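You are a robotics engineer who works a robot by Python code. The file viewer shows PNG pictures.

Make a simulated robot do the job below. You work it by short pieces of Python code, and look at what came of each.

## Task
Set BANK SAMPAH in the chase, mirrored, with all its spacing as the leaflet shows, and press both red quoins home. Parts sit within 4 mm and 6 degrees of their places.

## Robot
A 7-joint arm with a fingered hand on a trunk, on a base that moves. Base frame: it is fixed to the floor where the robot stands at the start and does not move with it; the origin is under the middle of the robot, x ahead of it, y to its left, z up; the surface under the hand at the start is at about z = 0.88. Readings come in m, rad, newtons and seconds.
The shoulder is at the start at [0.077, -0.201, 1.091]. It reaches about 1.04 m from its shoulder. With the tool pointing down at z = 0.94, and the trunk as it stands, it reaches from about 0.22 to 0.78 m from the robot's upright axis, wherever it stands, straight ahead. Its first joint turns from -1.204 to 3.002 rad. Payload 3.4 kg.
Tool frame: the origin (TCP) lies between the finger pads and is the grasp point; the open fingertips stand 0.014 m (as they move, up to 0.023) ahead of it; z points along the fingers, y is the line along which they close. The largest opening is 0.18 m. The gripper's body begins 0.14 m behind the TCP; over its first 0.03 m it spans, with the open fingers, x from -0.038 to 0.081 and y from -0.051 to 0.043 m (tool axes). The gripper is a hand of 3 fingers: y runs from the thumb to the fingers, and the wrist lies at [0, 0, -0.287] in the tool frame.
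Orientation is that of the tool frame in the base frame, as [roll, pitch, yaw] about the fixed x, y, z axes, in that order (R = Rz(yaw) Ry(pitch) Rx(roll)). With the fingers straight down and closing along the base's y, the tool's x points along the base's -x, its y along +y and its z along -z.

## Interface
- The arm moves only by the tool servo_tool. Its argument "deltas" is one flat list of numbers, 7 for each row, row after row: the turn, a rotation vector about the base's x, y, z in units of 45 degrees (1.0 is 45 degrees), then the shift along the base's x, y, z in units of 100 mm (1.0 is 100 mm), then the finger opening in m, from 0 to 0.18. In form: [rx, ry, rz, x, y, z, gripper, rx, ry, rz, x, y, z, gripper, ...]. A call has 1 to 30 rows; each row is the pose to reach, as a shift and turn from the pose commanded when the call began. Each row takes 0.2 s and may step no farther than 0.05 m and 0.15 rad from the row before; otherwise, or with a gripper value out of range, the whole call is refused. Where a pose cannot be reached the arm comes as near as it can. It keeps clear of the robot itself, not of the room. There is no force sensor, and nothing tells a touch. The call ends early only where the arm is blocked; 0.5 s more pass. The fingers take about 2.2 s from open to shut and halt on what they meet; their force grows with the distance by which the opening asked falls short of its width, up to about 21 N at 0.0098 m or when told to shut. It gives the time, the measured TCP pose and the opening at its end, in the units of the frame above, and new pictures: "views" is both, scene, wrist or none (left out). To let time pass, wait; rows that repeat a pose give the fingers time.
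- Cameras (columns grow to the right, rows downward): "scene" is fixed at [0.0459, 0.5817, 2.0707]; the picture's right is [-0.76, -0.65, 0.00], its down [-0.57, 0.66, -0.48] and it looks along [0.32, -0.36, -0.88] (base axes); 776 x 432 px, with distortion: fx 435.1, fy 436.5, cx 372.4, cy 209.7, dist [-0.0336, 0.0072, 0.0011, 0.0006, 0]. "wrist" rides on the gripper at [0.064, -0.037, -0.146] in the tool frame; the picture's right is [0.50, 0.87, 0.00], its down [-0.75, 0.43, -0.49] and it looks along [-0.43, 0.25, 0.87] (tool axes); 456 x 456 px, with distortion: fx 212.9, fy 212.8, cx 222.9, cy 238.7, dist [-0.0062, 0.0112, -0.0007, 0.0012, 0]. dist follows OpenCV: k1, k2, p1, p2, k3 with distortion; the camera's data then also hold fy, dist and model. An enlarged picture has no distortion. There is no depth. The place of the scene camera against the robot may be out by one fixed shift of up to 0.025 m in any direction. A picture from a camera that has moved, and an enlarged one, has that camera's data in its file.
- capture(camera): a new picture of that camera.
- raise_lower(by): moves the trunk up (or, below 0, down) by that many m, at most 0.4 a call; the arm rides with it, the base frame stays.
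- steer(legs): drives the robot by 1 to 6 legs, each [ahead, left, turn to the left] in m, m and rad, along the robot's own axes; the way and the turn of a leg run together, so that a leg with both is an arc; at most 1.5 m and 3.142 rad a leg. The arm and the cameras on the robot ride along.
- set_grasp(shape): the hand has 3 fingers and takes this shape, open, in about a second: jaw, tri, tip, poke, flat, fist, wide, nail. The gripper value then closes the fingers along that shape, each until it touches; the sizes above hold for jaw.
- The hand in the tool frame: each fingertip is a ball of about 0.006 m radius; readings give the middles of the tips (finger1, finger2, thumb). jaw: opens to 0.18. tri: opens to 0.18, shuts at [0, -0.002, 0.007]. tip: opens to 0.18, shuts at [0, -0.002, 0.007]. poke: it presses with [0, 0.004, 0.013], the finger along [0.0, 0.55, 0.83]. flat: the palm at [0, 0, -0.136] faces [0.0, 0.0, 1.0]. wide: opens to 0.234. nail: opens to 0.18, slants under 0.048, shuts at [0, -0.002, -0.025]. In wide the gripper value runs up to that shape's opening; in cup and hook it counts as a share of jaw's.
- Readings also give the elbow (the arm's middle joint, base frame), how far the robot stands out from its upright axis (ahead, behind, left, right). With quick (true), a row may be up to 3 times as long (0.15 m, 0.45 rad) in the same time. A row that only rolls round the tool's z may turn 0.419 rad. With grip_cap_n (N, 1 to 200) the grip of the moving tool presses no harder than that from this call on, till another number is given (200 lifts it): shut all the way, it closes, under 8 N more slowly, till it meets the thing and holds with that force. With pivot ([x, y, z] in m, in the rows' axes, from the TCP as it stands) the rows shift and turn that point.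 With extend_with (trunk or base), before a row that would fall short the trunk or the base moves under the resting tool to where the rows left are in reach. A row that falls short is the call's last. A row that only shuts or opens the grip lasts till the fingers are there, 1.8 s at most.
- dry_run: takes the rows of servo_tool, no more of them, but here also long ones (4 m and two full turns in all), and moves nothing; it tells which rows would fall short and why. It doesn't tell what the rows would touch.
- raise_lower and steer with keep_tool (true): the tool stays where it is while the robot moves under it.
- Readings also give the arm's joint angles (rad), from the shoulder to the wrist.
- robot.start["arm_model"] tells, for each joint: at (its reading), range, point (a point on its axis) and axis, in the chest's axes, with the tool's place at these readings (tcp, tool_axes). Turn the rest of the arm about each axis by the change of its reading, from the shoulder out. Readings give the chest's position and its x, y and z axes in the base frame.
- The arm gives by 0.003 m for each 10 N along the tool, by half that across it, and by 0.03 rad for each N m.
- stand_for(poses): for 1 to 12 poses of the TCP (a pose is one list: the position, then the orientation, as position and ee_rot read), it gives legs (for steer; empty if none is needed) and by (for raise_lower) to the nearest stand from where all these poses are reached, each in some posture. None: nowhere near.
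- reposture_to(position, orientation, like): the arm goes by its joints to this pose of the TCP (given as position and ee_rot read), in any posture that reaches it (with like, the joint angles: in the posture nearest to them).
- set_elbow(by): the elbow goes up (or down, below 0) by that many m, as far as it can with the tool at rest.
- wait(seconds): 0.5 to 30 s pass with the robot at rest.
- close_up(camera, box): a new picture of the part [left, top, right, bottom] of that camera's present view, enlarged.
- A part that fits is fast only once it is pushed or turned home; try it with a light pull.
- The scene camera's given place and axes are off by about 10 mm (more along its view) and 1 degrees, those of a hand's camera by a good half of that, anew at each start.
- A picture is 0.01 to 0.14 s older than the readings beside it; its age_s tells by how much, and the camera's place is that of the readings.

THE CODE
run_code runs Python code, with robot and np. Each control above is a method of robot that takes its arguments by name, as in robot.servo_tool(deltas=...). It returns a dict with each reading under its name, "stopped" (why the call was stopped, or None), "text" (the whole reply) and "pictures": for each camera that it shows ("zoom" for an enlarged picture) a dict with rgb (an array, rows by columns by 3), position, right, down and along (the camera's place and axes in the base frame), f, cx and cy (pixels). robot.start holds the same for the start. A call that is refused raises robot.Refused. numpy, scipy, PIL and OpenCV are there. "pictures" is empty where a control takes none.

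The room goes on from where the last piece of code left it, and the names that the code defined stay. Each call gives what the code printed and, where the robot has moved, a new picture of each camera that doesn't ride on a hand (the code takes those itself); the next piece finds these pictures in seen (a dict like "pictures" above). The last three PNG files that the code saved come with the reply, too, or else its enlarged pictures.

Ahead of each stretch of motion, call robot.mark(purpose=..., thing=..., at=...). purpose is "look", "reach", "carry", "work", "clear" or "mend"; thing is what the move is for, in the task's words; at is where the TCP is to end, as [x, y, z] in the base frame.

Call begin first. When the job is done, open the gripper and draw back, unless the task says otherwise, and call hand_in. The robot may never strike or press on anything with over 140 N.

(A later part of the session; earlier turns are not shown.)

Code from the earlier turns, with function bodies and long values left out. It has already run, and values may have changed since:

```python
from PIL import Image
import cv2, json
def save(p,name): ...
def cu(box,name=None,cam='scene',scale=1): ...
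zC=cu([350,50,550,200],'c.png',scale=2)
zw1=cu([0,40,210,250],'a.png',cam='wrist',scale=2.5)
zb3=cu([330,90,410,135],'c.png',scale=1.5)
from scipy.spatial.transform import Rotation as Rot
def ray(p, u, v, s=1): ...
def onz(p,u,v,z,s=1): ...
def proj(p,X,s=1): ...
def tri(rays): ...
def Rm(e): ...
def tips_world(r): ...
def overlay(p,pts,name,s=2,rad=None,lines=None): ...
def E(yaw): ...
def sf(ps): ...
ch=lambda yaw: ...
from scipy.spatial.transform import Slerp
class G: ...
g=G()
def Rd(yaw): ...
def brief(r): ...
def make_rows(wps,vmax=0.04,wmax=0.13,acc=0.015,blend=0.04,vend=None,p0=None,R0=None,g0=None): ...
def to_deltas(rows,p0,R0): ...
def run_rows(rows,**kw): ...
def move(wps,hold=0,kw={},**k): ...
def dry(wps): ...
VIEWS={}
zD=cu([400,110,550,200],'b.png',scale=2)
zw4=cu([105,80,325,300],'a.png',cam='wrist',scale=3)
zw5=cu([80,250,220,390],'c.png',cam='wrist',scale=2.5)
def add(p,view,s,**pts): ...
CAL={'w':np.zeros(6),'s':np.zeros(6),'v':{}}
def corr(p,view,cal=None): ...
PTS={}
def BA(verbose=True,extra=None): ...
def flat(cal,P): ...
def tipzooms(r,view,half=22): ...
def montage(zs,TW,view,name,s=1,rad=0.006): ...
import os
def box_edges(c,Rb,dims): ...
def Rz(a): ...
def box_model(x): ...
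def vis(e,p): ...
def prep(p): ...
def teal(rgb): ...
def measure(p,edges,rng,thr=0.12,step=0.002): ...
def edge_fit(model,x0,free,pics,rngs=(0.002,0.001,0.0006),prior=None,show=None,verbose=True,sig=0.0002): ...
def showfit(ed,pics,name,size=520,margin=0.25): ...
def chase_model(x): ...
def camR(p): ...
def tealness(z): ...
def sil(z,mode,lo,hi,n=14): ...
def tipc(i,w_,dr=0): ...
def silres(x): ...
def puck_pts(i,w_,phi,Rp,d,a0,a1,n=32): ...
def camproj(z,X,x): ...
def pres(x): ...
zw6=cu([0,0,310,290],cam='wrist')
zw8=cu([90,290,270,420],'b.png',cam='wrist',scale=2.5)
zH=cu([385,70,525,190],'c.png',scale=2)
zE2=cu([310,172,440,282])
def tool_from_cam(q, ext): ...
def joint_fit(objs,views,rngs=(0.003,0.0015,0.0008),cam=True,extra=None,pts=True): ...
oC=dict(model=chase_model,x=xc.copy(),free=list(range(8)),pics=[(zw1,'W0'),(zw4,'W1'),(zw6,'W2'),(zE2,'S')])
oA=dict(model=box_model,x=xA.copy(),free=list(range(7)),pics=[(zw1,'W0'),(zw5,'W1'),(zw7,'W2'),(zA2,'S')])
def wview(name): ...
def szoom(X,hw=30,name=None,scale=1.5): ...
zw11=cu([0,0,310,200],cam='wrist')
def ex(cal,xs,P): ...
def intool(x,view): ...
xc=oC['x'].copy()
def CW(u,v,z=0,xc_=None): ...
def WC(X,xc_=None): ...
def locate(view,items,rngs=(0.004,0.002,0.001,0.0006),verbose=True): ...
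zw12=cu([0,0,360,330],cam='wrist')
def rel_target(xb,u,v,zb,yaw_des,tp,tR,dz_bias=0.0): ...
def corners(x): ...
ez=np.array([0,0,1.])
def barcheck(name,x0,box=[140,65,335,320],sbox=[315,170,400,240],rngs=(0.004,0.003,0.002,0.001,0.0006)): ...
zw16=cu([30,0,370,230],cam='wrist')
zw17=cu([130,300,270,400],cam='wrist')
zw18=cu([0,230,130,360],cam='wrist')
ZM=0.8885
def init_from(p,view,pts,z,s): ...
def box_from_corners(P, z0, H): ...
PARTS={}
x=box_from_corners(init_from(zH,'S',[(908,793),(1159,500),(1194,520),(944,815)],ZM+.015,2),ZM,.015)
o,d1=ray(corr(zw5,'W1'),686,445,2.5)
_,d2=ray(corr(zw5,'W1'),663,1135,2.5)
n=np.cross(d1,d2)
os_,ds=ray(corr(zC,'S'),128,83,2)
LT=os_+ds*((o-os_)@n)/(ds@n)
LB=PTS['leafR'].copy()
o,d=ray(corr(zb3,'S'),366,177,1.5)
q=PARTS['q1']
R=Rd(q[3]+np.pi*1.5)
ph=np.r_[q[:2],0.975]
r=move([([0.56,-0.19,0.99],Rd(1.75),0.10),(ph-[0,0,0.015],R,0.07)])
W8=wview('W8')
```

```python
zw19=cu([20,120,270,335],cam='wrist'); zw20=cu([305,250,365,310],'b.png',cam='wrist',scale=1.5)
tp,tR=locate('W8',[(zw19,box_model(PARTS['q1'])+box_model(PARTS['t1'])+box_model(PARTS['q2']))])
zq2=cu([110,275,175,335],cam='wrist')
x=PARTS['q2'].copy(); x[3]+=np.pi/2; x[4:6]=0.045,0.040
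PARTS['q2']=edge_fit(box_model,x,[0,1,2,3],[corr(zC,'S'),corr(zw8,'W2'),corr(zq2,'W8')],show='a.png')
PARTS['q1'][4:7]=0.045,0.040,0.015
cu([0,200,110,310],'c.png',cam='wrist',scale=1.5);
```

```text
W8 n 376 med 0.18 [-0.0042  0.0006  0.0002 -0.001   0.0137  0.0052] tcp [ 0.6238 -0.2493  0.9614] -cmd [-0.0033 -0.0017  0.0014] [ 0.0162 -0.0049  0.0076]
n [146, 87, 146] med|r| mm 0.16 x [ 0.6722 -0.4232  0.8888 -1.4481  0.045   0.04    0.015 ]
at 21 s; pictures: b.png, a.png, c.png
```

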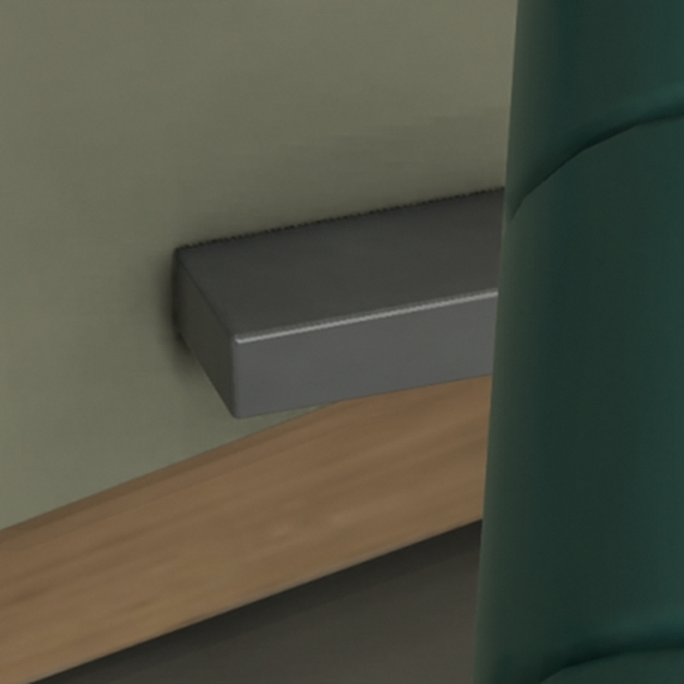

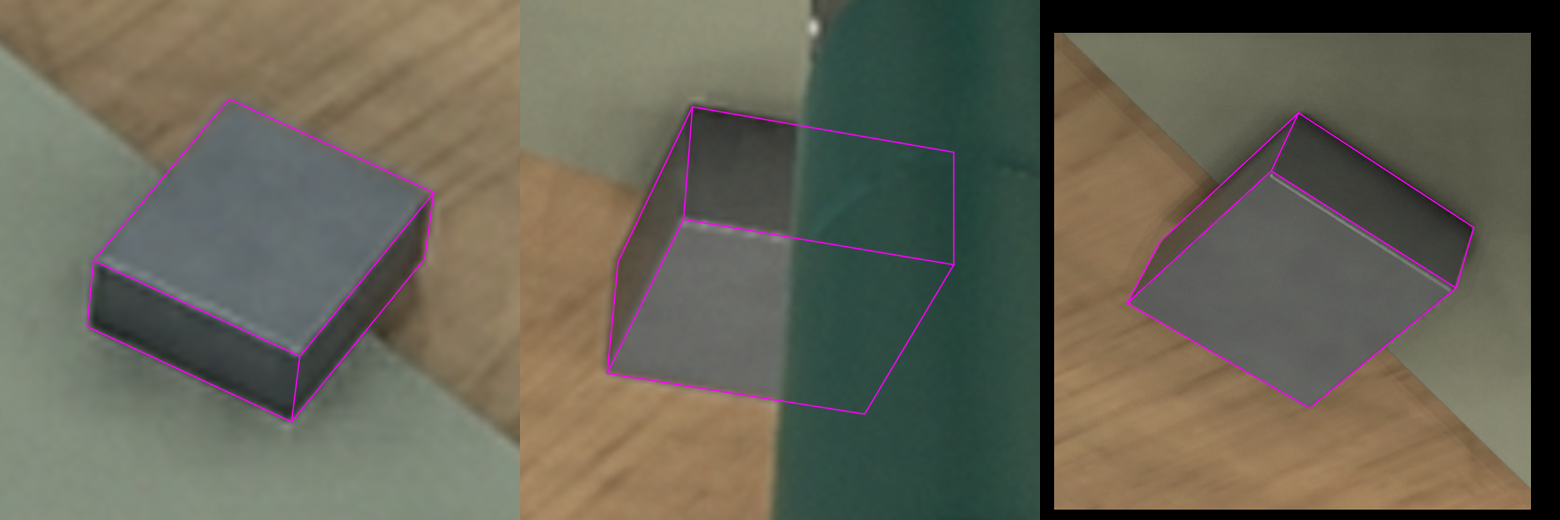

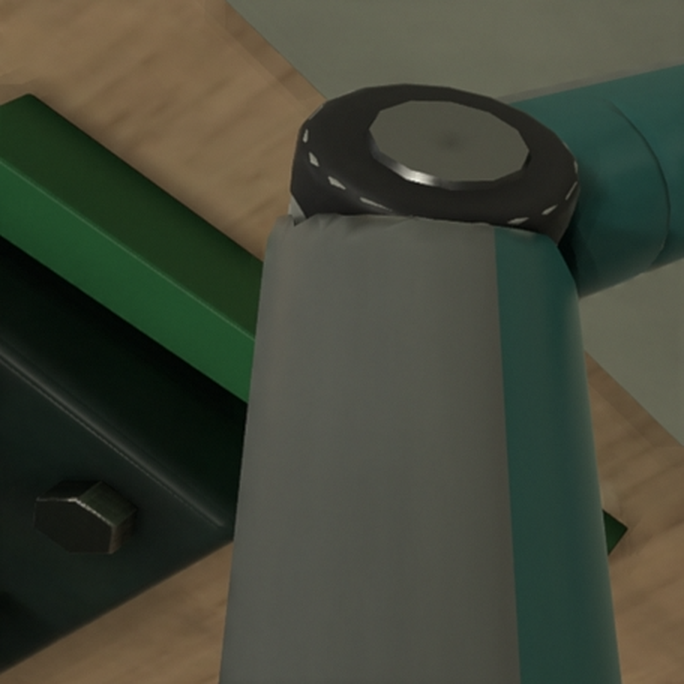

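```python
import time; t0=time.time()
CAL['v']['W8']=np.zeros(6)*0+CAL['v']['W8']
oC['pics']=[(zw1,'W0'),(zw4,'W1'),(zw6,'W2'),(zE2,'S'),(zw11,'W3'),(zw12,'W4'),(zw16,'W7')]
oq1=dict(model=box_model,x=PARTS['q1'].copy(),free=[0,1,2,3],pics=[(zb3,'S'),(zw5,'W1'),(zw8,'W2'),(zw17,'W7'),(zw19,'W8')])
oq2=dict(model=box_model,x=PARTS['q2'].copy(),free=[0,1,2,3],pics=[(zC,'S'),(zw8,'W2'),(zq2,'W8')])
PARTS['t1'][4:7]=0.04,0.012,0.015
ot1=dict(model=box_model,x=PARTS['t1'].copy(),free=[0,1,2,3],pics=[(zH,'S'),(zw8,'W2'),(zw17,'W7'),(zw19,'W8')])
org=dict(model=box_model,x=PARTS['reg'].copy(),free=[0,1,2,3],pics=[(zH,'S'),(zw18,'W7')]); org['x'][4:7]=0.21,0.014,0.015
def ex(cal,xs,P):
    z=np.array([x[2] for x in xs[1:]]); return np.r_[(z-z.mean())/0.0002,(xs[1][4]-0.210)/0.0005]
joint_fit([oC,oA,oq1,oq2,ot1,org],['W0','W1','W2','W3','W4','W7','W8'],rngs=(0.002,0.001),extra=ex); print(time.time()-t0)
```

```text
cost 171.6261287739268 w [-0.0011 -0.0018 -0.0012  0.0031 -0.0023 -0.0007] tool-frame offset [ 0.0013 -0.0021 -0.0002] s [0.0102 0.0118 0.0238 0.0092 0.009  0.007 ]
sd [0.0006 0.0009 0.0013 0.0008 0.0011 0.0016 0.0016 0.0017 0.0019 0.0011 0.0012 0.0016]
W0 [ 0.0007  0.0008  0.0008  0.     -0.0008 -0.0008] tcp [0.2931 0.3153 1.1755] -read [-0.0011 -0.0004  0.0001] -cmd [-0.0011 -0.0004  0.0001] [0.0001 0.0023 0.0008]
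W1 [-0.0006  0.0003  0.0011  0.001   0.0006  0.0002] tcp [0.3895 0.1199 1.0804] -read [ 0.0003 -0.0011 -0.0006] -cmd [-0.0005 -0.0001  0.0004] [ 0.0041  0.0011 -0.0002]
W2 [ 0.0018 -0.0009  0.0005 -0.0003  0.0009 -0.0004] tcp [ 0.5444 -0.0767  0.9595] -read [ 0.0007 -0.0015  0.    ] -cmd [-0.0013  0.0008 -0.0005] [0.0044 0.0027 0.0007]
W3 [0.001  0.0002 0.0011 0.0007 0.0003 0.0004] tcp [ 0.5412 -0.0771  0.907 ] -read [ 0.0003 -0.0009 -0.0003] -cmd [-0.0005  0.001   0.0002] [0.0035 0.003  0.0051]
W4 [ 0.0016  0.001  -0.0012 -0.0012 -0.0006 -0.0001] tcp [0.4958 0.1069 0.9427] -read [-0.0006 -0.001  -0.0002] -cmd [-0.0007  0.0004  0.0023] [ 0.0034 -0.0014  0.0022]
W7 [ 0.0016  0.0004 -0.0006 -0.0006  0.0005 -0.0002] tcp [ 0.4986 -0.0193  1.0003] -read [ 0.0004 -0.0006 -0.0006] -cmd [-0.0014  0.0007  0.0003] [-0.0027 -0.0009  0.0015]
W8 [ 0.001   0.0003  0.0019  0.0002 -0.0007 -0.0005] tcp [ 0.6258 -0.2473  0.9596] -read [-0.0004 -0.0012  0.0001] -cmd [-0.0012  0.0003 -0.0004] [0.0047 0.0053 0.0055]
[ 0.4247  0.1086 -0.1346  0.9071  0.8964  0.1526  0.2296  0.0176]
[ 0.5358 -0.076   0.8886  1.4731  0.2098  0.0197  0.015 ]
[ 0.6272 -0.245   0.8886 -2.744   0.045   0.04    0.015 ]
[ 0.6734 -0.4209  0.8886 -1.4431  0.045   0.04    0.015 ]
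[ 0.497  -0.3414  0.8885  2.9915  0.04    0.012   0.015 ]
[ 0.3886 -0.2529  0.8885 -1.5389  0.21    0.014   0.015 ]
78.32348251342773
at 21 s; pictures: none, as the robot has not moved
```

```python
xc=oC['x'].copy(); yd=xc[2]+np.pi/2
e1=np.array([np.cos(xc[2]),np.sin(xc[2]),0]); e2=np.array([-np.sin(xc[2]),np.cos(xc[2]),0])
PARTS.update(q1=oq1['x'],q2=oq2['x'],t1=ot1['x'],reg=org['x']); ZM=0.8886
AK=np.radians([30,150,270]); BIAS=np.array([0.0009,-0.0005,0])
def pinch_pose(c,th,k,w_,z,rho=0.008):
    rc=(w_+2*rho)/np.sqrt(3); off=0.5*rc+0.001
    return np.r_[c[0]+off*np.cos(th),c[1]+off*np.sin(th),z]+BIAS,Rd(th+AK[k]),2*(rc-0.006)
q=PARTS['q1']; pg,Rg,wc=pinch_pose(q,q[3]+1.5*np.pi,0,0.045,ZM+0.0195); print(pg,wc)
rows=make_rows([(pg+[0,0,0.028],Rg,wc+0.014),(pg,Rg,wc+0.014,0.012)]); rows+=[rows[-1],(pg,Rg,wc-0.012),(pg,Rg,wc-0.012)]
r=run_rows(rows,grip_cap_n=10); brief(r); print(g.p)
W9=wview('W9'); z=cu([160,165,290,295],'a.png',cam='wrist',scale=1.8); zs=szoom(np.r_[q[:2],0.9],30,'b.png')
def inhand(x0,view,pics,free=(0,1,2,3,7,8),show=None,rngs=(0.003,0.002,0.001,0.0006),prior=None):
    x0=np.r_[x0,0,0][:9] if len(x0)<9 else np.array(x0)
    pr=np.array([.01,.01,.002,.1,0,0,0,.05,.05] if prior is None else prior)[list(free)]
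    return edge_fit(box_model,x0,free,pics,rngs=rngs,prior=pr,show=show)
x9=inhand(q,'W9',[corr(z,'W9')],show='c.png'); print(intool(x9,'W9'))
```

```text
[ 0.6209 -0.2283  0.9081] 0.05843673284113435
t 24.1 pos [0.6182, -0.2279, 0.9074] rot [-3.141, -0.003, 2.488] w 0.0451 stop None
 tips [[0.0187, 0.0109, 0.0055], [-0.0252, 0.0161, 0.0069], [0.0002, -0.031, 0.0069]] q [2.152, 0.84, -1.798, 1.859, 1.836, -1.567, 0.072] base [0.005, -0.0024, -0.001] elbow [0.3409, -0.4658, 1.1904]
[ 0.6209 -0.2283  0.9081]
n [109] med|r| mm 0.06 x [ 0.6251 -0.2436  0.8895 -2.6941  0.045   0.04    0.015  -0.0217 -0.0065]
(array([-0.0142, -0.0072,  0.0127]), array([[ 0.4524, -0.8916, -0.0179],
       [-0.8918, -0.4524, -0.0057],
       [-0.003 ,  0.0186, -0.9998]]))
at 24 s; pictures: scene, a.png, b.png, c.png
```

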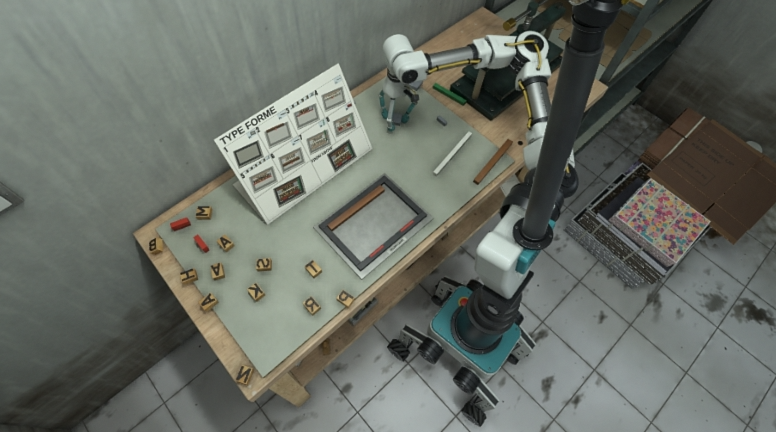

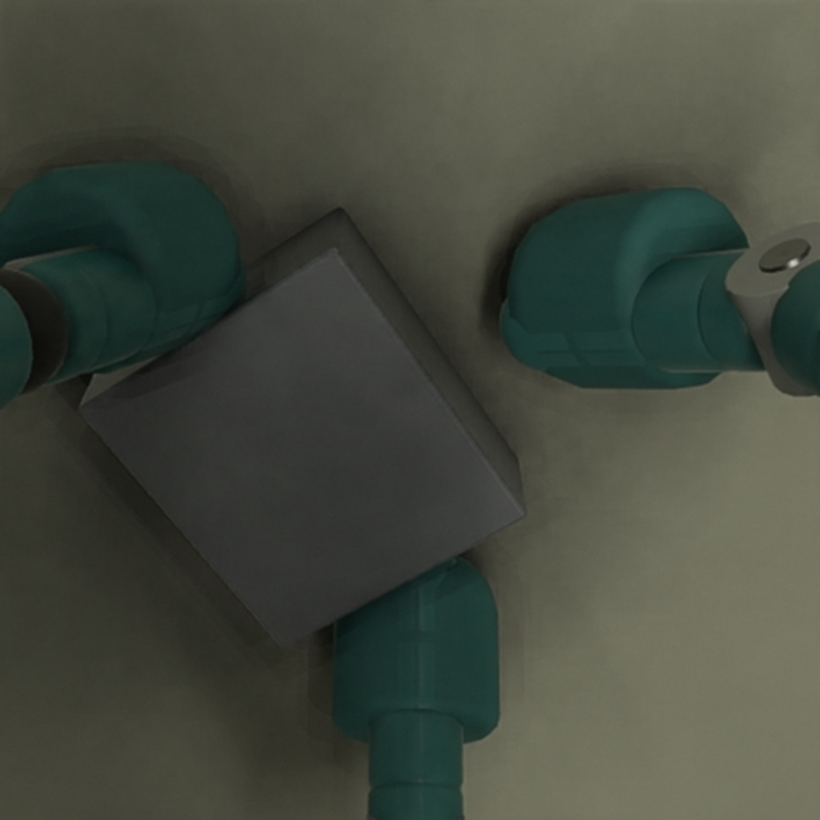

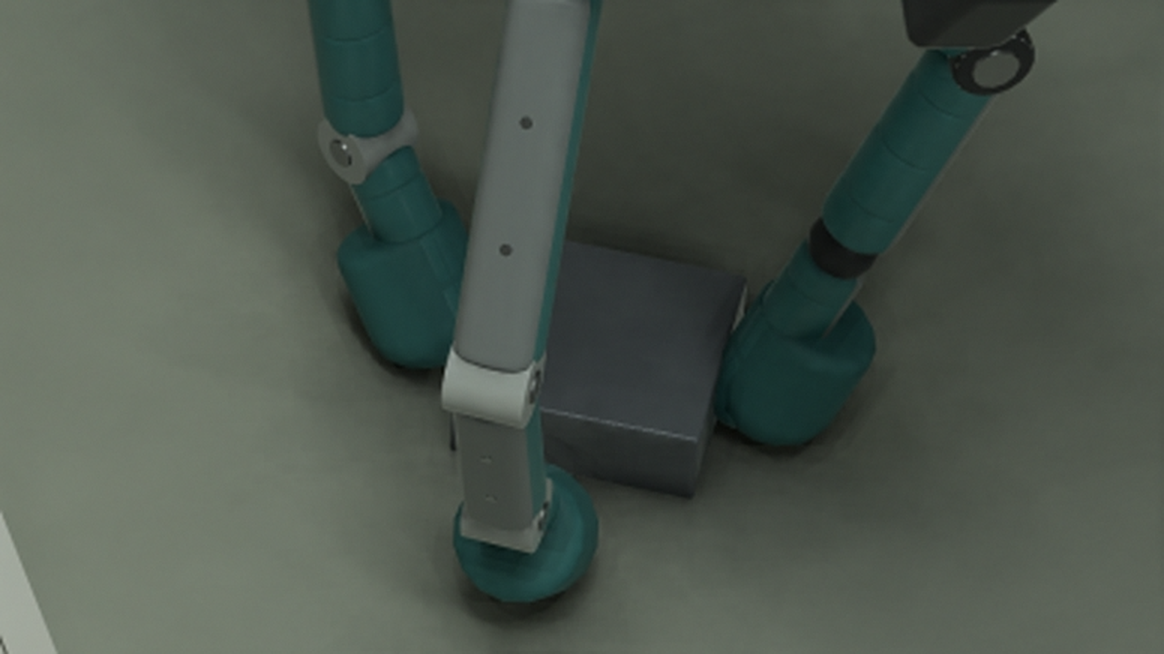

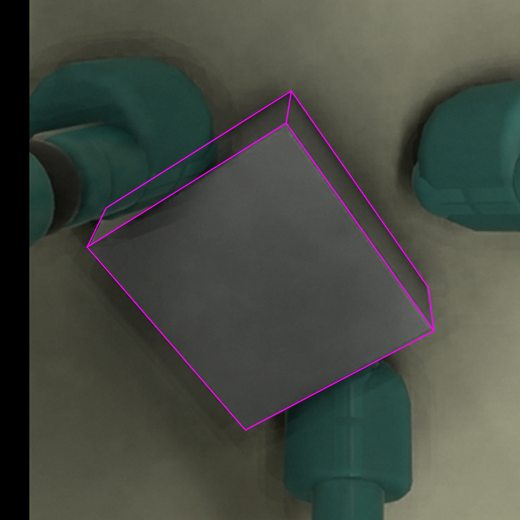

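```python
def wrap(a,per=2*np.pi): return (a+per/2)%per-per/2
def carry_target(x,view,u,v,zb,dyaw):
    tp,tR=tool_from_cam(corr(VIEWS[view],view),CAL['w']); dR=Rz(dyaw)
    return CW(u,v,zb)+dR@(tp-np.array(x[:3]))+BIAS,dR@g.R
dy=wrap(yd-x9[3],np.pi); print(dy)
pt,Rt=carry_target(x9,'W9',25,43.5,22,dy); print(pt)
robot.mark(purpose='carry',thing='wide spacer',at=list(map(float,pt-[0,0,0.012])))
r=move([(g.p+[0,0,0.055],None,None,0.02),([0.52,-0.11,0.965],Rz(dy*0.45)@g.R,None),(pt+[0,0,0.018],Rt,None),(pt,Rt,None,0.012)],hold=1); brief(r); print(g.p)
def look(name,xprev,prevview,show='a.png',items=(),box=[160,165,290,295],sc=True):
    """locate the hand on the chase, then fit the held part (predicted from its seat in the earlier view)"""
    c,Rb=intool(xprev,prevview); V=wview(name); za=cu([0,0,456,400],cam='wrist'); zb=cu(box,cam='wrist')
    ed=chase_model(xc)
    for it in items: ed=ed+box_model(it)
    tp,tR=locate(name,[(za,ed)])
    cw=tp+tR@c; Rw=tR@Rb; yaw=np.arctan2(Rw[1,0],Rw[0,0]); t=Rot.from_matrix(Rz(-yaw)@Rw).as_euler('xyz')
    x0=np.r_[cw[:2],cw[2]-xprev[6]/2,yaw,xprev[4:7],t[:2]]
    x=inhand(x0,name,[corr(zb,name)],prior=[.01,.01,.002,.1,0,0,0,.1,.1])
    ims=[]
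    showfit(box_model(x),[corr(zb,name)],'tmp.png',size=600,margin=0.5); ims.append(np.array(Image.open('tmp.png')))
    showfit(ed,[corr(za,name)],'tmp.png',size=600,margin=0.0); ims.append(np.array(Image.open('tmp.png'))); os.remove('tmp.png')
    Image.fromarray(np.hstack(ims)).save(show)
    print('held at',WC(x[:3]),'yaw err',wrap(x[3]-yd,np.pi/2),'seat',intool(x,name)[0],'was',c); print(np.round(np.array([WC(X) for X in corners(x)[:4]]),1).tolist())
    return x,tp,tR
x10,tp,tR=look('W10',x9,'W9')
```

```text
0.9886627535644044
[0.4543 0.1948 0.9386]
t 28.2 pos [0.4524, 0.1965, 0.9409] rot [-3.141, 0.002, -2.803] w 0.0473 stop None
 tips [[0.0235, 0.0138, 0.0068], [-0.0274, 0.0165, 0.0084], [0.0003, -0.031, 0.0083]] q [2.142, 0.003, -1.557, 1.805, 1.948, -1.499, -0.122] base [0.005, -0.0025, -0.001] elbow [0.4301, -0.1692, 1.2442]
[0.4543 0.1948 0.9386]
W10 n 141 med 0.13 [ 0.0005 -0.0005  0.0015 -0.0004  0.0004 -0.0001] tcp [0.4522 0.1943 0.9402] -cmd [-0.0021 -0.0006  0.0016] [ 0.0001 -0.0011  0.0009]
n [102] med|r| mm 0.08 x [ 0.4691  0.192   0.916  -1.7493  0.045   0.04    0.015  -0.0417 -0.0086]
held at [26.1894 43.4528 19.6868] yaw err -0.04386885597689094 seat [-0.0151 -0.0078  0.0167] was [-0.0142 -0.0072  0.0127]
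[[2.9, 62.7, 20.3], [4.6, 22.8, 18.7], [47.8, 64.7, 20.7], [49.6, 24.8, 19.1]]
at 28 s; pictures: scene, a.png
```

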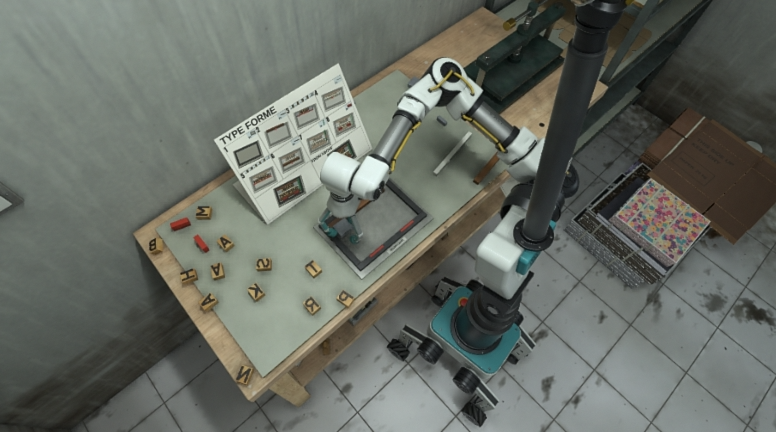

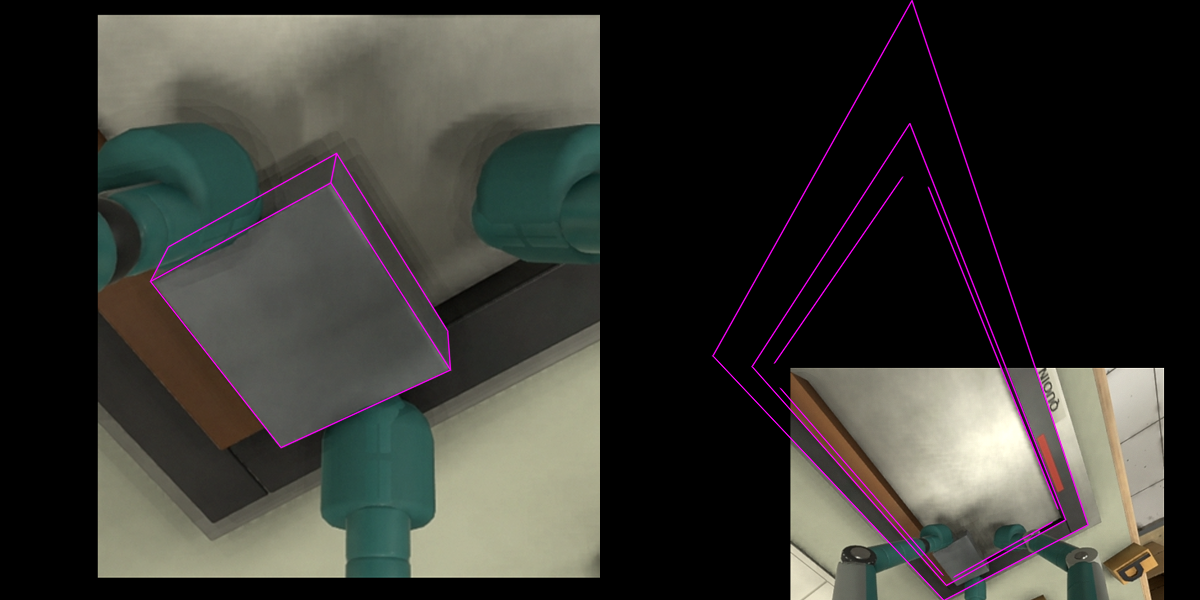

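```python
def place(x,tp,tR,u,v,zb,du,dv,wopen,dzb=0.0008,yaw_off=0.0,lift=0.04):
    ydes=x[3]-wrap(x[3]-yd,np.pi/2)+yaw_off
    pA_,RA=rel_target(x,u+du,v+dv,zb+1,ydes,tp,tR,dzb); pB_,RB=rel_target(x,u,v,zb,ydes,tp,tR,dzb)
    gr=g.grip; mid=pA_.copy(); mid[2]=(g.p[2]*0.6+pA_[2]*0.4)
    rows=[(mid,RA,gr),(pA_*0.75+mid*0.25,RA,gr),(pA_,RA,gr),(pB_,RB,gr),(pB_,RB,gr)]
    rows+=[(pB_,RB,wopen),(pB_,RB,wopen)]
    return rows
rows=place(x10,tp,tR,23.3,41.2,6.8,1.2,1.3,wc+0.006); print([np.round(a[0],4) for a in rows])
r=run_rows(rows); brief(r)
robot.mark(purpose='clear',thing='wide spacer',at=list(map(float,g.p+[0,0,0.04])))
def vert_height(p,view,base,u,v,s):
    o,d=ray(corr(p,view),u,v,s); t=((np.array(base[:2])-o[:2])@d[:2])/(d[:2]@d[:2]); return o+t*d
cb=onz(corr(zH,'S'),915,205,ZM+0.02,2); print('column',cb,vert_height(zC,'S',cb,985,45,2))
zP=cu([440,0,640,130],'b.png',scale=1.5)
W11=wview('W11'); za=cu([0,0,456,400],cam='wrist'); zb=cu([160,165,290,295],cam='wrist'); tp,tR=locate('W11',[(za,chase_model(xc))])
x0=np.r_[CW(23.3,41.2,0),yd,0.045,0.04,0.015]; xq1=edge_fit(box_model,x0,[0,1,3],[corr(zb,'W11')],rngs=(0.003,0.002,0.001,0.0006),show='a.png'); print(WC(xq1[:3]),xq1[3]-yd)
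```

```text
[array([0.4554, 0.1956, 0.9342]), array([0.4554, 0.1956, 0.9292]), array([0.4554, 0.1956, 0.9275]), array([0.4569, 0.1966, 0.9265]), array([0.4569, 0.1966, 0.9265]), array([0.4569, 0.1966, 0.9265]), array([0.4569, 0.1966, 0.9265])]
t 30.5 pos [0.4556, 0.1975, 0.9277] rot [3.14, 0.001, -2.761] w 0.0622 stop None
 tips [[0.0333, 0.0186, 0.0074], [-0.0331, 0.0187, 0.0081], [0.0004, -0.0385, 0.0083]] q [2.117, 0.002, -1.569, 1.805, 1.922, -1.491, -0.161] base [0.005, -0.0024, -0.001] elbow [0.4343, -0.1696, 1.2344]
column [ 0.4661 -0.4918  0.9086] [ 0.4658 -0.4919  1.0895]
W11 n 148 med 0.11 [ 0.0007 -0.0024 -0.0007 -0.0006  0.0001  0.    ] tcp [0.4552 0.1956 0.9274] -cmd [-0.0017 -0.001   0.0009] [ 0.0024 -0.0001 -0.0032]
n [137] med|r| mm 0.10 x [0.4716 0.1949 0.8964 1.4404 0.045  0.04   0.015 ]
[23.0031 41.3882  0.    ] 0.004230874577188626
at 31 s; pictures: scene, b.png, a.png
```

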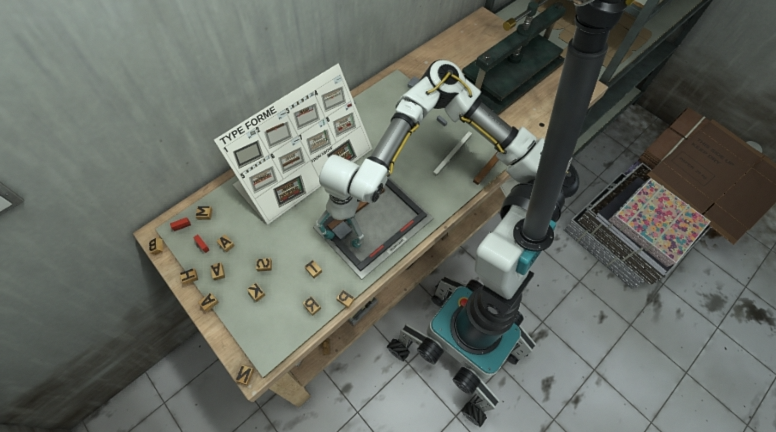

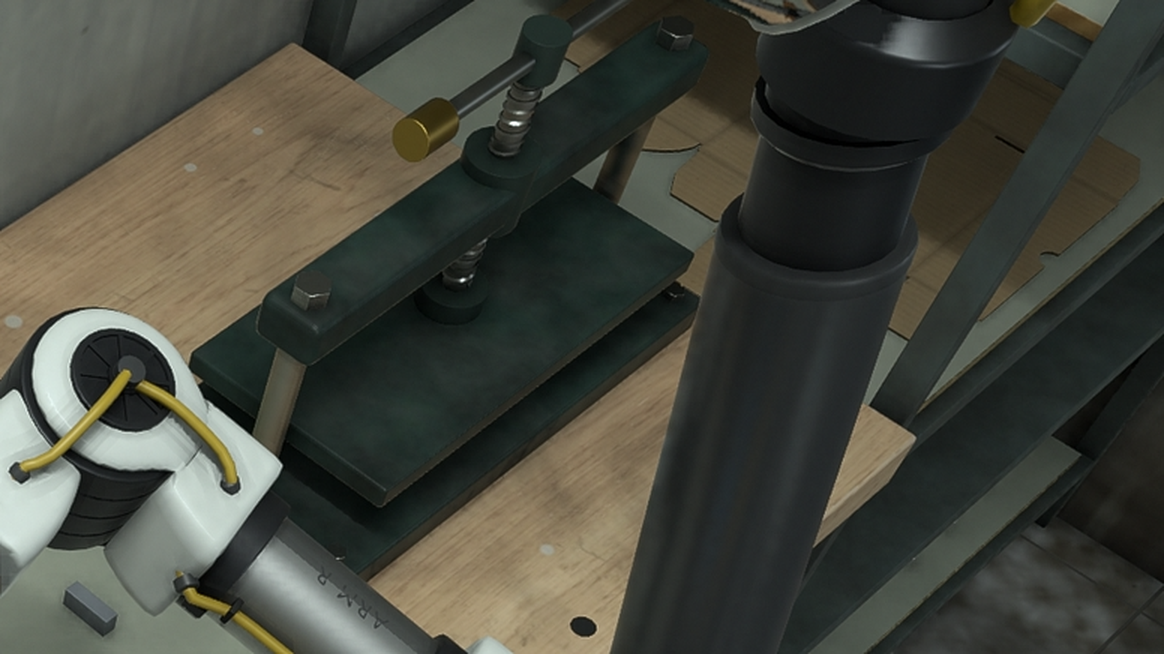

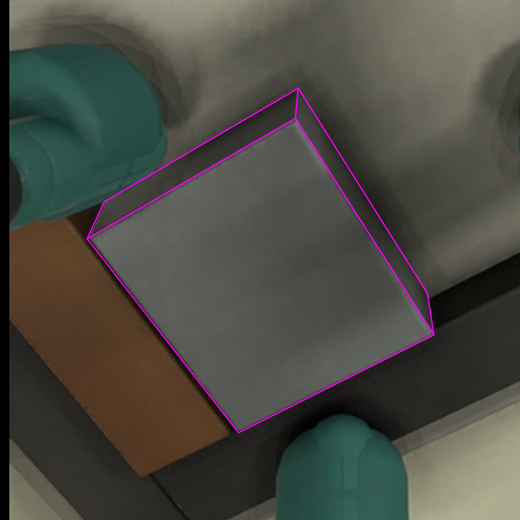

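```python
PLACED={'q1':xq1}
zs=cu([315,170,400,240]); xbar1=edge_fit(box_model,[*CW(106.5,11.5,0),yd-0.009,0.21,0.0198,0.015],[0,1,3],[corr(za,'W11')]); print(WC(xbar1[:3]),xbar1[3]-yd); PLACED['bar1']=xbar1
P_=corr(zP,'S'); b1=onz(P_,310,283,1.0895,1.5); b2=onz(P_,676,25,1.0895,1.5); mid=(b1+b2)/2; print(b1,b2,mid)
hub=vert_height(zP,'S',mid,540,55,1.5); print('hub',hub,'knob',onz(P_,412,140,hub[2],1.5))
print('platen',[onz(P_,u,v,0.975,1.5) for u,v in [(192,355),(385,490)]],vert_height(zP,'S',mid,450,305,1.5))
AM=robot.start['arm_model']
def fk(qs,r):
    C=np.array(r['chest axes']).T; c0=np.array(r['chest position']); Rr=np.eye(3); t=np.zeros(3); pts=[]
    for i in range(7):
        p=np.array(AM['point'][i]); a=np.array(AM['axis'][i]); a/=np.linalg.norm(a)
        pts.append(Rr@p+t); Ri=Rot.from_rotvec(a*(qs[i]-AM['at'][i])).as_matrix()
        t=Rr@(p-Ri@p)+t; Rr=Rr@Ri
    pts.append(Rr@np.array(AM['tcp'])+t)
    return np.array(pts)@C.T+c0, C@Rr@np.array(AM['tool_axes']).T
print(fk(g.last['joint angles'],g.last),g.last['elbow'])
q=PARTS['q2']; pg,Rg,wc=pinch_pose(q,q[3]-np.pi/2,0,0.045,ZM+0.0185); print(pg)
print(dry([(g.p+[0,0,0.04],None,None),([0.53,-0.15,0.97],Rd(3.65),None),(pg+[0,0,0.05],Rg,0.07),(pg,Rg,0.07)]))
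```

```text
n [77] med|r| mm 0.05 x [0.4901 0.1082 0.8964 1.4253 0.21   0.0198 0.015 ]
[106.4061  11.3775   0.    ] -0.010883858598094154
[ 0.4715 -0.5005  1.0895] [ 0.4185 -0.8899  1.0895] [ 0.445  -0.6952  1.0895]
hub [ 0.4423 -0.696   1.1606] knob [ 0.4612 -0.5709  1.1606]
platen [array([ 0.5466, -0.5135,  0.975 ]), array([ 0.3747, -0.4926,  0.975 ])] [ 0.4412 -0.6964  0.9573]
(array([[ 0.076 , -0.1282,  1.0972],
       [ 0.076 , -0.2031,  1.0971],
       [ 0.1839, -0.2033,  1.138 ],
       [ 0.4358, -0.1719,  1.2337],
       [ 0.4405, -0.0539,  1.2359],
       [ 0.4532,  0.1955,  1.217 ],
       [ 0.4533,  0.1957,  1.162 ],
       [ 0.454 ,  0.196 ,  0.9298]]), array([[-0.9288, -0.3705,  0.0028],
       [-0.3705,  0.9288,  0.0014],
       [-0.0031,  0.0002, -1.    ]])) [0.4343, -0.1696, 1.2344]
[ 0.6558 -0.4238  0.9071]
every row is in reach
fingertips at the last pose, as now bent (base frame): [[0.616, -0.428, 0.901], [0.669, -0.388, 0.9], [0.677, -0.453, 0.9]]
at 31 s; pictures: scene, 130_zoom.png
```

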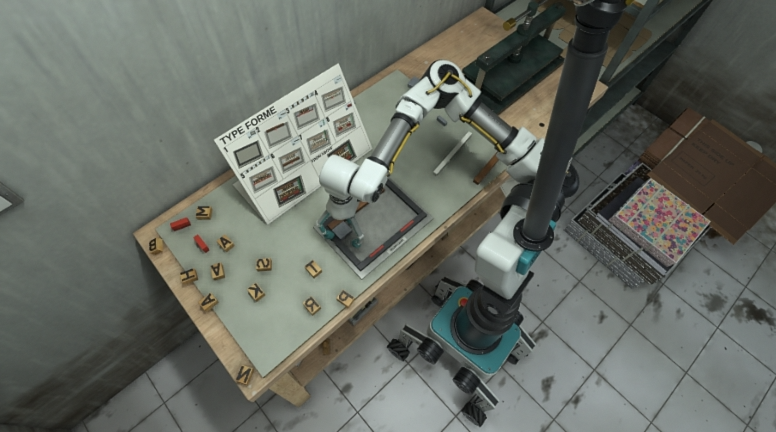

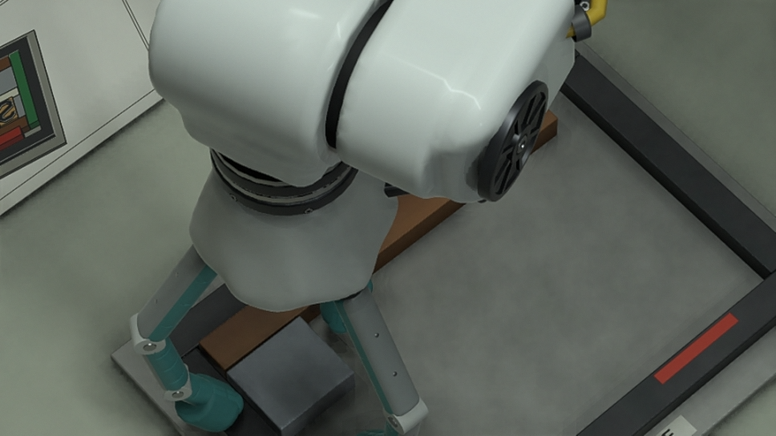

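```python
pg,Rg,wc=pinch_pose(q,q[3]-np.pi/2,0,0.045,ZM+0.0192)
robot.mark(purpose='reach',thing='wide spacer',at=list(map(float,pg)))
rows=make_rows([(g.p+[0,0,0.045],None,None,0.025),([0.52,-0.12,0.975],Rd(3.65),wc+0.014),(pg+[0,0,0.055],Rg,wc+0.014),(pg,Rg,wc+0.014,0.012)],vmax=0.045); print(len(rows))
rows+=[rows[-1]]
r=run_rows(rows); brief(r)
if not g.fail:
    r=run_rows([(pg,Rg,wc-0.012),(pg,Rg,wc-0.012)]); brief(r)
W12=wview('W12'); z=cu([160,165,290,295],cam='wrist')
x12=inhand(q,'W12',[corr(z,'W12')],show='a.png'); print(intool(x12,'W12'))
```

```text
23
t 35.5 pos [0.6546, -0.4229, 0.9074] rot [3.14, 0.002, -2.493] w 0.0707 stop None
 tips [[0.0363, 0.0219, 0.0077], [-0.0364, 0.0217, 0.0074], [-0.0006, -0.0418, 0.0083]] q [1.927, 1.018, -1.576, 1.546, 1.658, -1.721, -1.686] base [0.005, -0.0024, -0.001] elbow [0.3003, -0.5098, 1.1424]
t 37.8 pos [0.6531, -0.4227, 0.9083] rot [3.14, 0.002, -2.493] w 0.0461 stop None
 tips [[0.0195, 0.0109, 0.0061], [-0.0267, 0.018, 0.0072], [0.0001, -0.03, 0.0072]] q [1.927, 1.019, -1.576, 1.548, 1.66, -1.721, -1.684] base [0.005, -0.0024, -0.001] elbow [0.2985, -0.5114, 1.1446]
n [109] med|r| mm 0.07 x [ 0.6721 -0.4197  0.8879 -1.4122  0.045   0.04    0.015  -0.0204 -0.0249]
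(array([-0.0168, -0.0069,  0.013 ]), array([[ 0.4715, -0.8813, -0.0316],
       [-0.8814, -0.4721,  0.0147],
       [-0.0279,  0.0209, -0.9994]]))
at 38 s; pictures: scene, a.png
```

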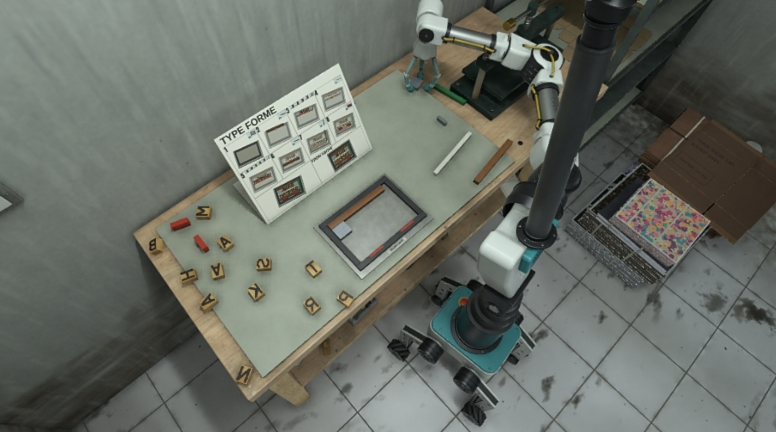

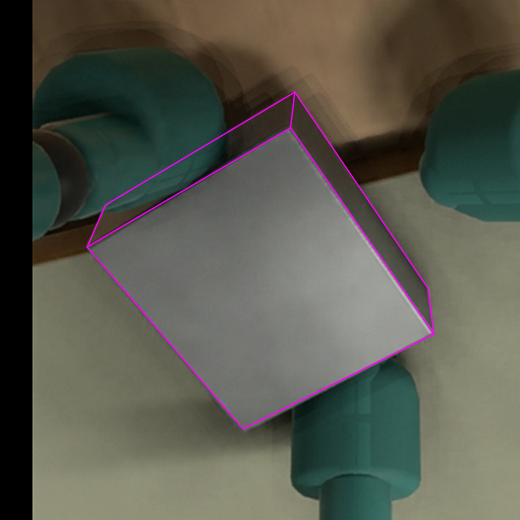

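```python
dy=wrap(yd-x12[3],np.pi)+0.03; print(dy)
pt,Rt=carry_target(x12,'W12',190,44,21,dy); print(pt)
robot.mark(purpose='carry',thing='wide spacer',at=list(map(float,pt-[0,0,0.012])))
r=move([(g.p+[0,0,0.055],None,None,0.02),([0.52,-0.16,0.965],Rz(dy*0.6)@g.R,None),(pt+[0,0,0.018],Rt,None),(pt,Rt,None,0.012)],hold=1); brief(r); print(g.p)
x13,tp,tR=look('W13',x12,'W12',items=[xq1])
```

```text
-0.26323251562826866
[0.4292 0.0293 0.9379]
t 43.2 pos [0.4278, 0.0294, 0.9386] rot [3.139, -0.002, -2.755] w 0.0477 stop None
 tips [[0.0247, 0.0142, 0.0075], [-0.0275, 0.0169, 0.0068], [0.0007, -0.0297, 0.0082]] q [2.103, 0.44, -1.503, 2.236, 1.955, -1.543, -0.155] base [0.005, -0.0024, -0.001] elbow [0.4139, -0.3332, 1.2255]
[0.4292 0.0293 0.9379]
W13 n 364 med 0.34 [-0.001  -0.0012 -0.0005 -0.0006 -0.      0.0007] tcp [0.4279 0.0279 0.9381] -cmd [-0.0013 -0.0013  0.0002] [ 0.0041  0.0043 -0.0003]
n [103] med|r| mm 0.07 x [ 0.4468  0.0274  0.9172 -1.6976  0.045   0.04    0.015  -0.2181  0.0004]
held at [192.309   43.4603  20.834 ] yaw err 0.0077913733576471245 seat [-0.0173 -0.0077  0.0133] was [-0.0168 -0.0069  0.013 ]
[[170.0, 64.8, 25.3], [169.7, 25.7, 16.7], [215.0, 64.4, 25.3], [214.7, 25.4, 16.7]]
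at 43 s; pictures: scene, a.png
```

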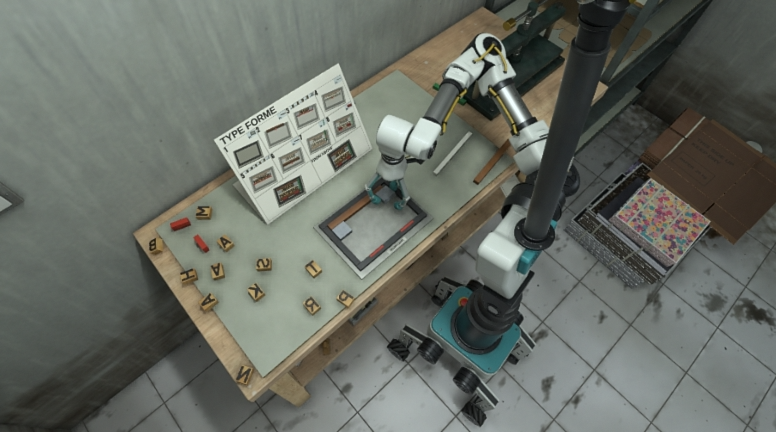

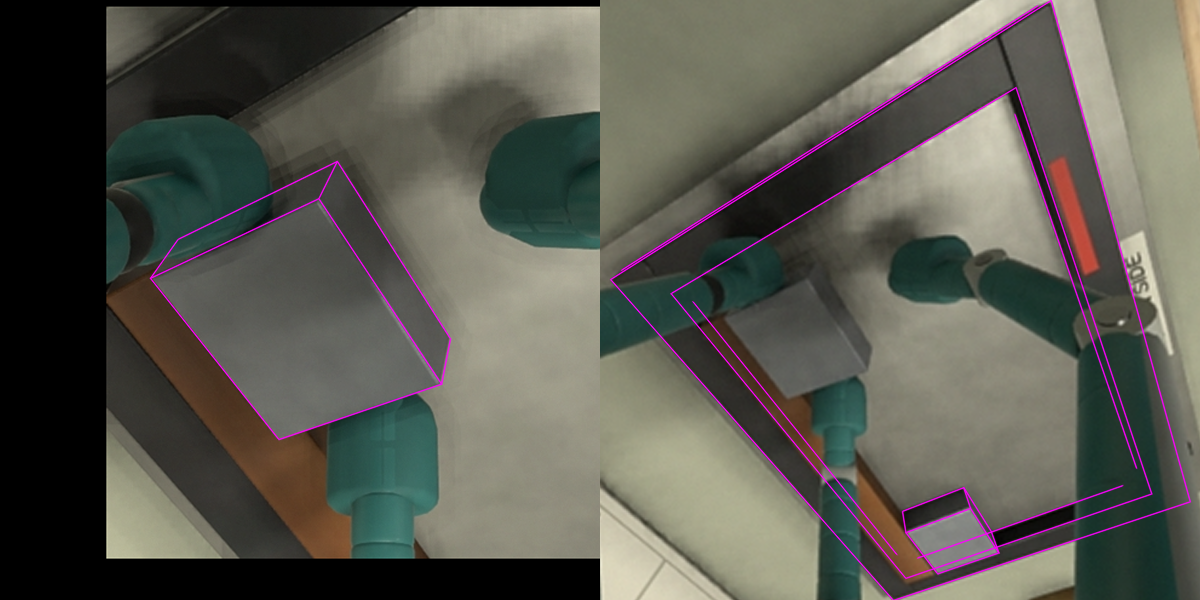

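```python
OCC=[]
def boxR(x):
    Rb=Rz(x[3])
    if len(x)>7: Rb=Rb@Rot.from_euler('xy',x[7:9]).as_matrix()
    return Rb
def occluded(o,X,occ,grow=0.0008):
    hit=np.zeros(len(X),bool)
    for x in occ:
        Rb=boxR(x); c=np.array([x[0],x[1],x[2]+x[6]/2]); ol=(o-c)@Rb; Xl=(X-c)@Rb; d=Xl-ol
        own=(np.abs(Xl)<x[4:7]/2+0.0003).all(1)&((np.abs(Xl)>x[4:7]/2-0.0003).sum(1)>=2)
        h=x[4:7]/2+grow
        with np.errstate(divide='ignore',invalid='ignore'):
            t1=(-h-ol)/d; t2=(h-ol)/d
        tn=np.minimum(t1,t2).max(1); tf=np.maximum(t1,t2).min(1)
        hit|=(tn<tf)&(tn<1)&(tf>0)&~own
    return hit
_measure=measure
def measure(p,edges,rng,thr=0.12,step=0.002):
    m=_measure(p,edges,rng,thr,step)
    if OCC and m:
        X=np.array([edges[a[0]][0]+a[1]*(edges[a[0]][1]-edges[a[0]][0]) for a in m]); h=occluded(p['position'],X,OCC)
        m=[a for a,hh in zip(m,h) if not hh]
    return m
def look(name,xprev,prevview,show='a.png',box=[160,165,290,295],new=True,use=('bar1',)):
    c,Rb=intool(xprev,prevview); V=wview(name) if new else VIEWS[name]; CAL['v'][name]=np.zeros(6)
    za=cu([0,0,456,400],cam='wrist'); za2=cu([90,90,360,360],cam='wrist'); zb=cu(box,cam='wrist')
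    def pred(tp,tR):
        cw=tp+tR@c; Rw=tR@Rb; yaw=np.arctan2(Rw[1,0],Rw[0,0]); t=Rot.from_matrix(Rz(-yaw)@Rw).as_euler('xyz')
        return np.r_[cw[:2],cw[2]-xprev[6]/2,yaw,xprev[4:7],t[:2]]
    OCC[:]=list(PLACED.values())+[pred(*tool_from_cam(corr(V,name),CAL['w']))]
    ed=chase_model(xc)
    tp,tR=locate(name,[(za,ed),(za2,ed)])
    OCC[:]=[]
    x=inhand(pred(tp,tR),name,[corr(zb,name)],prior=[.01,.01,.002,.1,0,0,0,.1,.1])
    ims=[]; e_all=list(ed)
    for it in PLACED.values(): e_all+=box_model(it)
    showfit(box_model(x),[corr(zb,name)],'tmp.png',size=560,margin=0.5); ims.append(np.array(Image.open('tmp.png'))); os.remove('tmp.png')
    q=corr(za2,name); im=cv2.resize(np.clip(za2['rgb']*1.3,0,255).astype(np.uint8),(560,560),interpolation=cv2.INTER_CUBIC)
    for e in e_all:
        if vis(e,q):
            X=e[0]+np.linspace(0,1,40)[:,None]*(e[1]-e[0]); X=X[~occluded(q['position'],X,list(PLACED.values())+[x],grow=-0.0002)&((X-q['position'])@q['along']>0.03)]
            if len(X):
                for u,v in proj(q,X,560/456): 
                    if 0<=u<559 and 0<=v<559: im[int(round(v)),int(round(u))]=(255,0,255)
    ims.append(im); Image.fromarray(np.hstack(ims)).save(show)
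    print('held at',WC(x[:3]),'yaw err',wrap(x[3]-yd,np.pi/2),'seat',intool(x,name)[0],'was',c); print(np.round(np.array([WC(X) for X in corners(x)[:4]]),1).tolist())
    return x,tp,tR
x13,tp,tR=look('W13',x13,'W13',new=False)
```

```text
W13 n 353 med 0.15 [-0.001  -0.0011 -0.0003  0.0006 -0.      0.    ] tcp [0.428  0.0279 0.9379] -cmd [-0.0013 -0.0014 -0.    ] [0.0029 0.0047 0.0003]
n [102] med|r| mm 0.07 x [ 0.4468  0.0273  0.917  -1.6967  0.045   0.04    0.015  -0.2185  0.0005]
held at [192.342   43.4307  20.6358] yaw err 0.008778344403698846 seat [-0.0173 -0.0077  0.0133] was [-0.0173 -0.0077  0.0133]
[[170.0, 64.8, 25.2], [169.7, 25.7, 16.5], [215.0, 64.4, 25.1], [214.7, 25.3, 16.5]]
at 43 s; pictures: a.png
```

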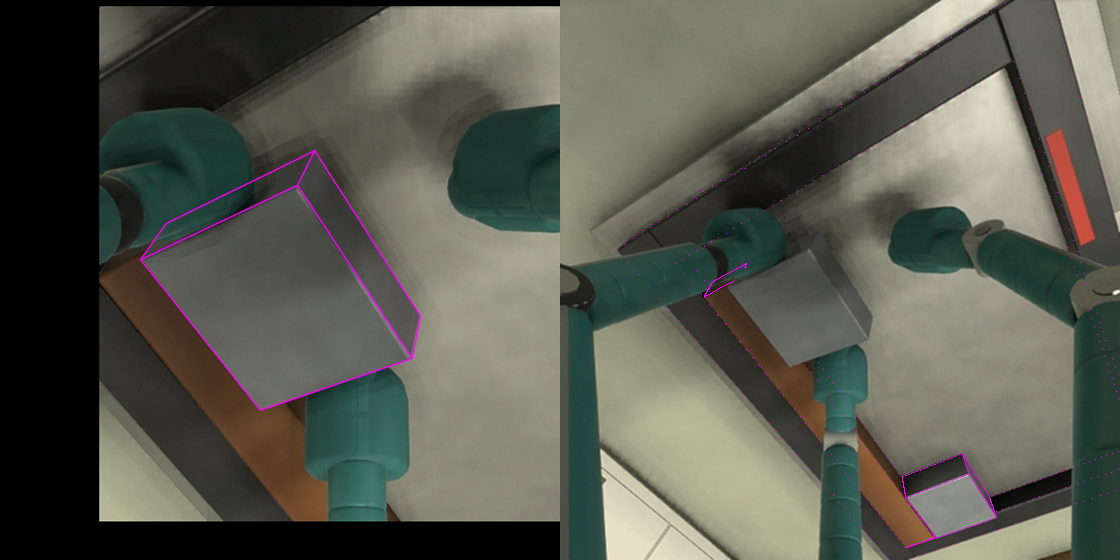

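```python
def lowpts(tips):
    out=[]
    for i,t in enumerate(tips):
        er=np.array([np.cos(AK[i]),np.sin(AK[i]),0]); out.append(np.array(t)+0.0145*er+[0,0,0.0115])
    return np.array(out)
def place2(x,tp,tR,u,v,zb,du,dv,wopen,maxtilt=0.15,dzb=0.0008,yaw_off=0.0,verbose=True):
    ydes=x[3]-wrap(x[3]-yd,np.pi/2)+yaw_off
    Rb=boxR(x); n=Rb[:,2]; ax=np.cross(n,ez); an=np.arcsin(np.linalg.norm(ax))
    L=Rot.from_rotvec(ax/max(np.linalg.norm(ax),1e-9)*min(max(an-0.02,0),maxtilt)).as_matrix()
    R1=L@Rb; dR=Rz(ydes-np.arctan2(R1[1,0],R1[0,0]))@L; cb=np.array([x[0],x[1],x[2]+x[6]/2])
    def pose(u,v,zb):
        new=CW(u,v,zb+x[6]*500)+dR@(tp-cb); return g.p+(new-tp)+[0,0,dzb],new
    pA_,_=pose(u+du,v+dv,zb+1); pB_,tB=pose(u,v,zb); RA=dR@g.R; gr=g.grip
    if verbose: print('cap low points',np.round([WC(tB+dR@tR@l) for l in lowpts(g.last['fingertips'])],1).tolist())
    mid=pA_.copy(); mid[2]=(g.p[2]*0.7+pA_[2]*0.3); rows=[]
    if Rot.from_matrix(dR).magnitude()>0.08: rows.append(((g.p+mid)/2,Slerp([0,1],Rot.from_matrix(np.array([g.R,RA])))(0.5).as_matrix(),gr))
    rows+=[(mid,RA,gr),(pA_*0.7+mid*0.3,RA,gr),(pA_,RA,gr),(pB_,RA,gr),(pB_,RA,gr)]
    if wopen is not None: rows+=[(pB_,RA,wopen),(pB_,RA,wopen)]
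    return rows
def landed(name,key,u,v,dims,yaw=None,show='a.png',box=[160,165,290,295],extra=()):
    V=wview(name); za=cu([0,0,456,400],cam='wrist'); za2=cu([90,90,360,360],cam='wrist'); zb=cu(box,cam='wrist')
    x0=np.r_[CW(u,v,0),yd if yaw is None else yaw,dims]
    others=[b for k_,b in PLACED.items() if k_!=key]
    OCC[:]=others+[x0]; ed=chase_model(xc); locate(name,[(za,ed),(za2,ed)])
    OCC[:]=others
    x=edge_fit(box_model,x0,[0,1,3],[corr(zb,name)]+list(extra),rngs=(0.002,0.001,0.0006)); OCC[:]=[]
    showfit(box_model(x),[corr(zb,name)]+list(extra),show,size=560,margin=0.6)
    print(key,'at',WC(x[:3]),'yaw err',wrap(x[3]-yd,np.pi/2)); PLACED[key]=x; return x
rows=place2(x13,tp,tR,190.0,41.6,8.7,0,2.2,wc+0.006)
r=run_rows(rows); brief(r)
xq2=landed('W14','q2',190,41.6,[0.045,0.04,0.015])
```

```text
cap low points [[191.4, 101.9, 1.6], [151.0, 36.8, 11.9], [230.6, 38.4, 10.1]]
t 45.8 pos [0.4281, 0.0321, 0.9246] rot [-3.071, 0.131, -2.759] w 0.0635 stop None
 tips [[0.0329, 0.0198, 0.0077], [-0.0337, 0.0191, 0.0077], [0.0003, -0.0377, 0.0074]] q [2.124, 0.412, -1.552, 2.354, 1.798, -1.524, -0.016] base [0.005, -0.0024, -0.001] elbow [0.4113, -0.3222, 1.2355]
W14 n 332 med 0.17 [ 0.0002 -0.0021  0.0002 -0.      0.002  -0.0003] tcp [0.4267 0.0302 0.9236] -cmd [-0.0029 -0.0015 -0.0002] [ 0.0033 -0.     -0.    ]
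n [133] med|r| mm 0.24 x [0.4467 0.0291 0.8964 1.4417 0.045  0.04   0.015 ]
q2 at [190.5825  43.8168   0.    ] yaw err 0.005494851783069299
at 46 s; pictures: scene, a.png
```

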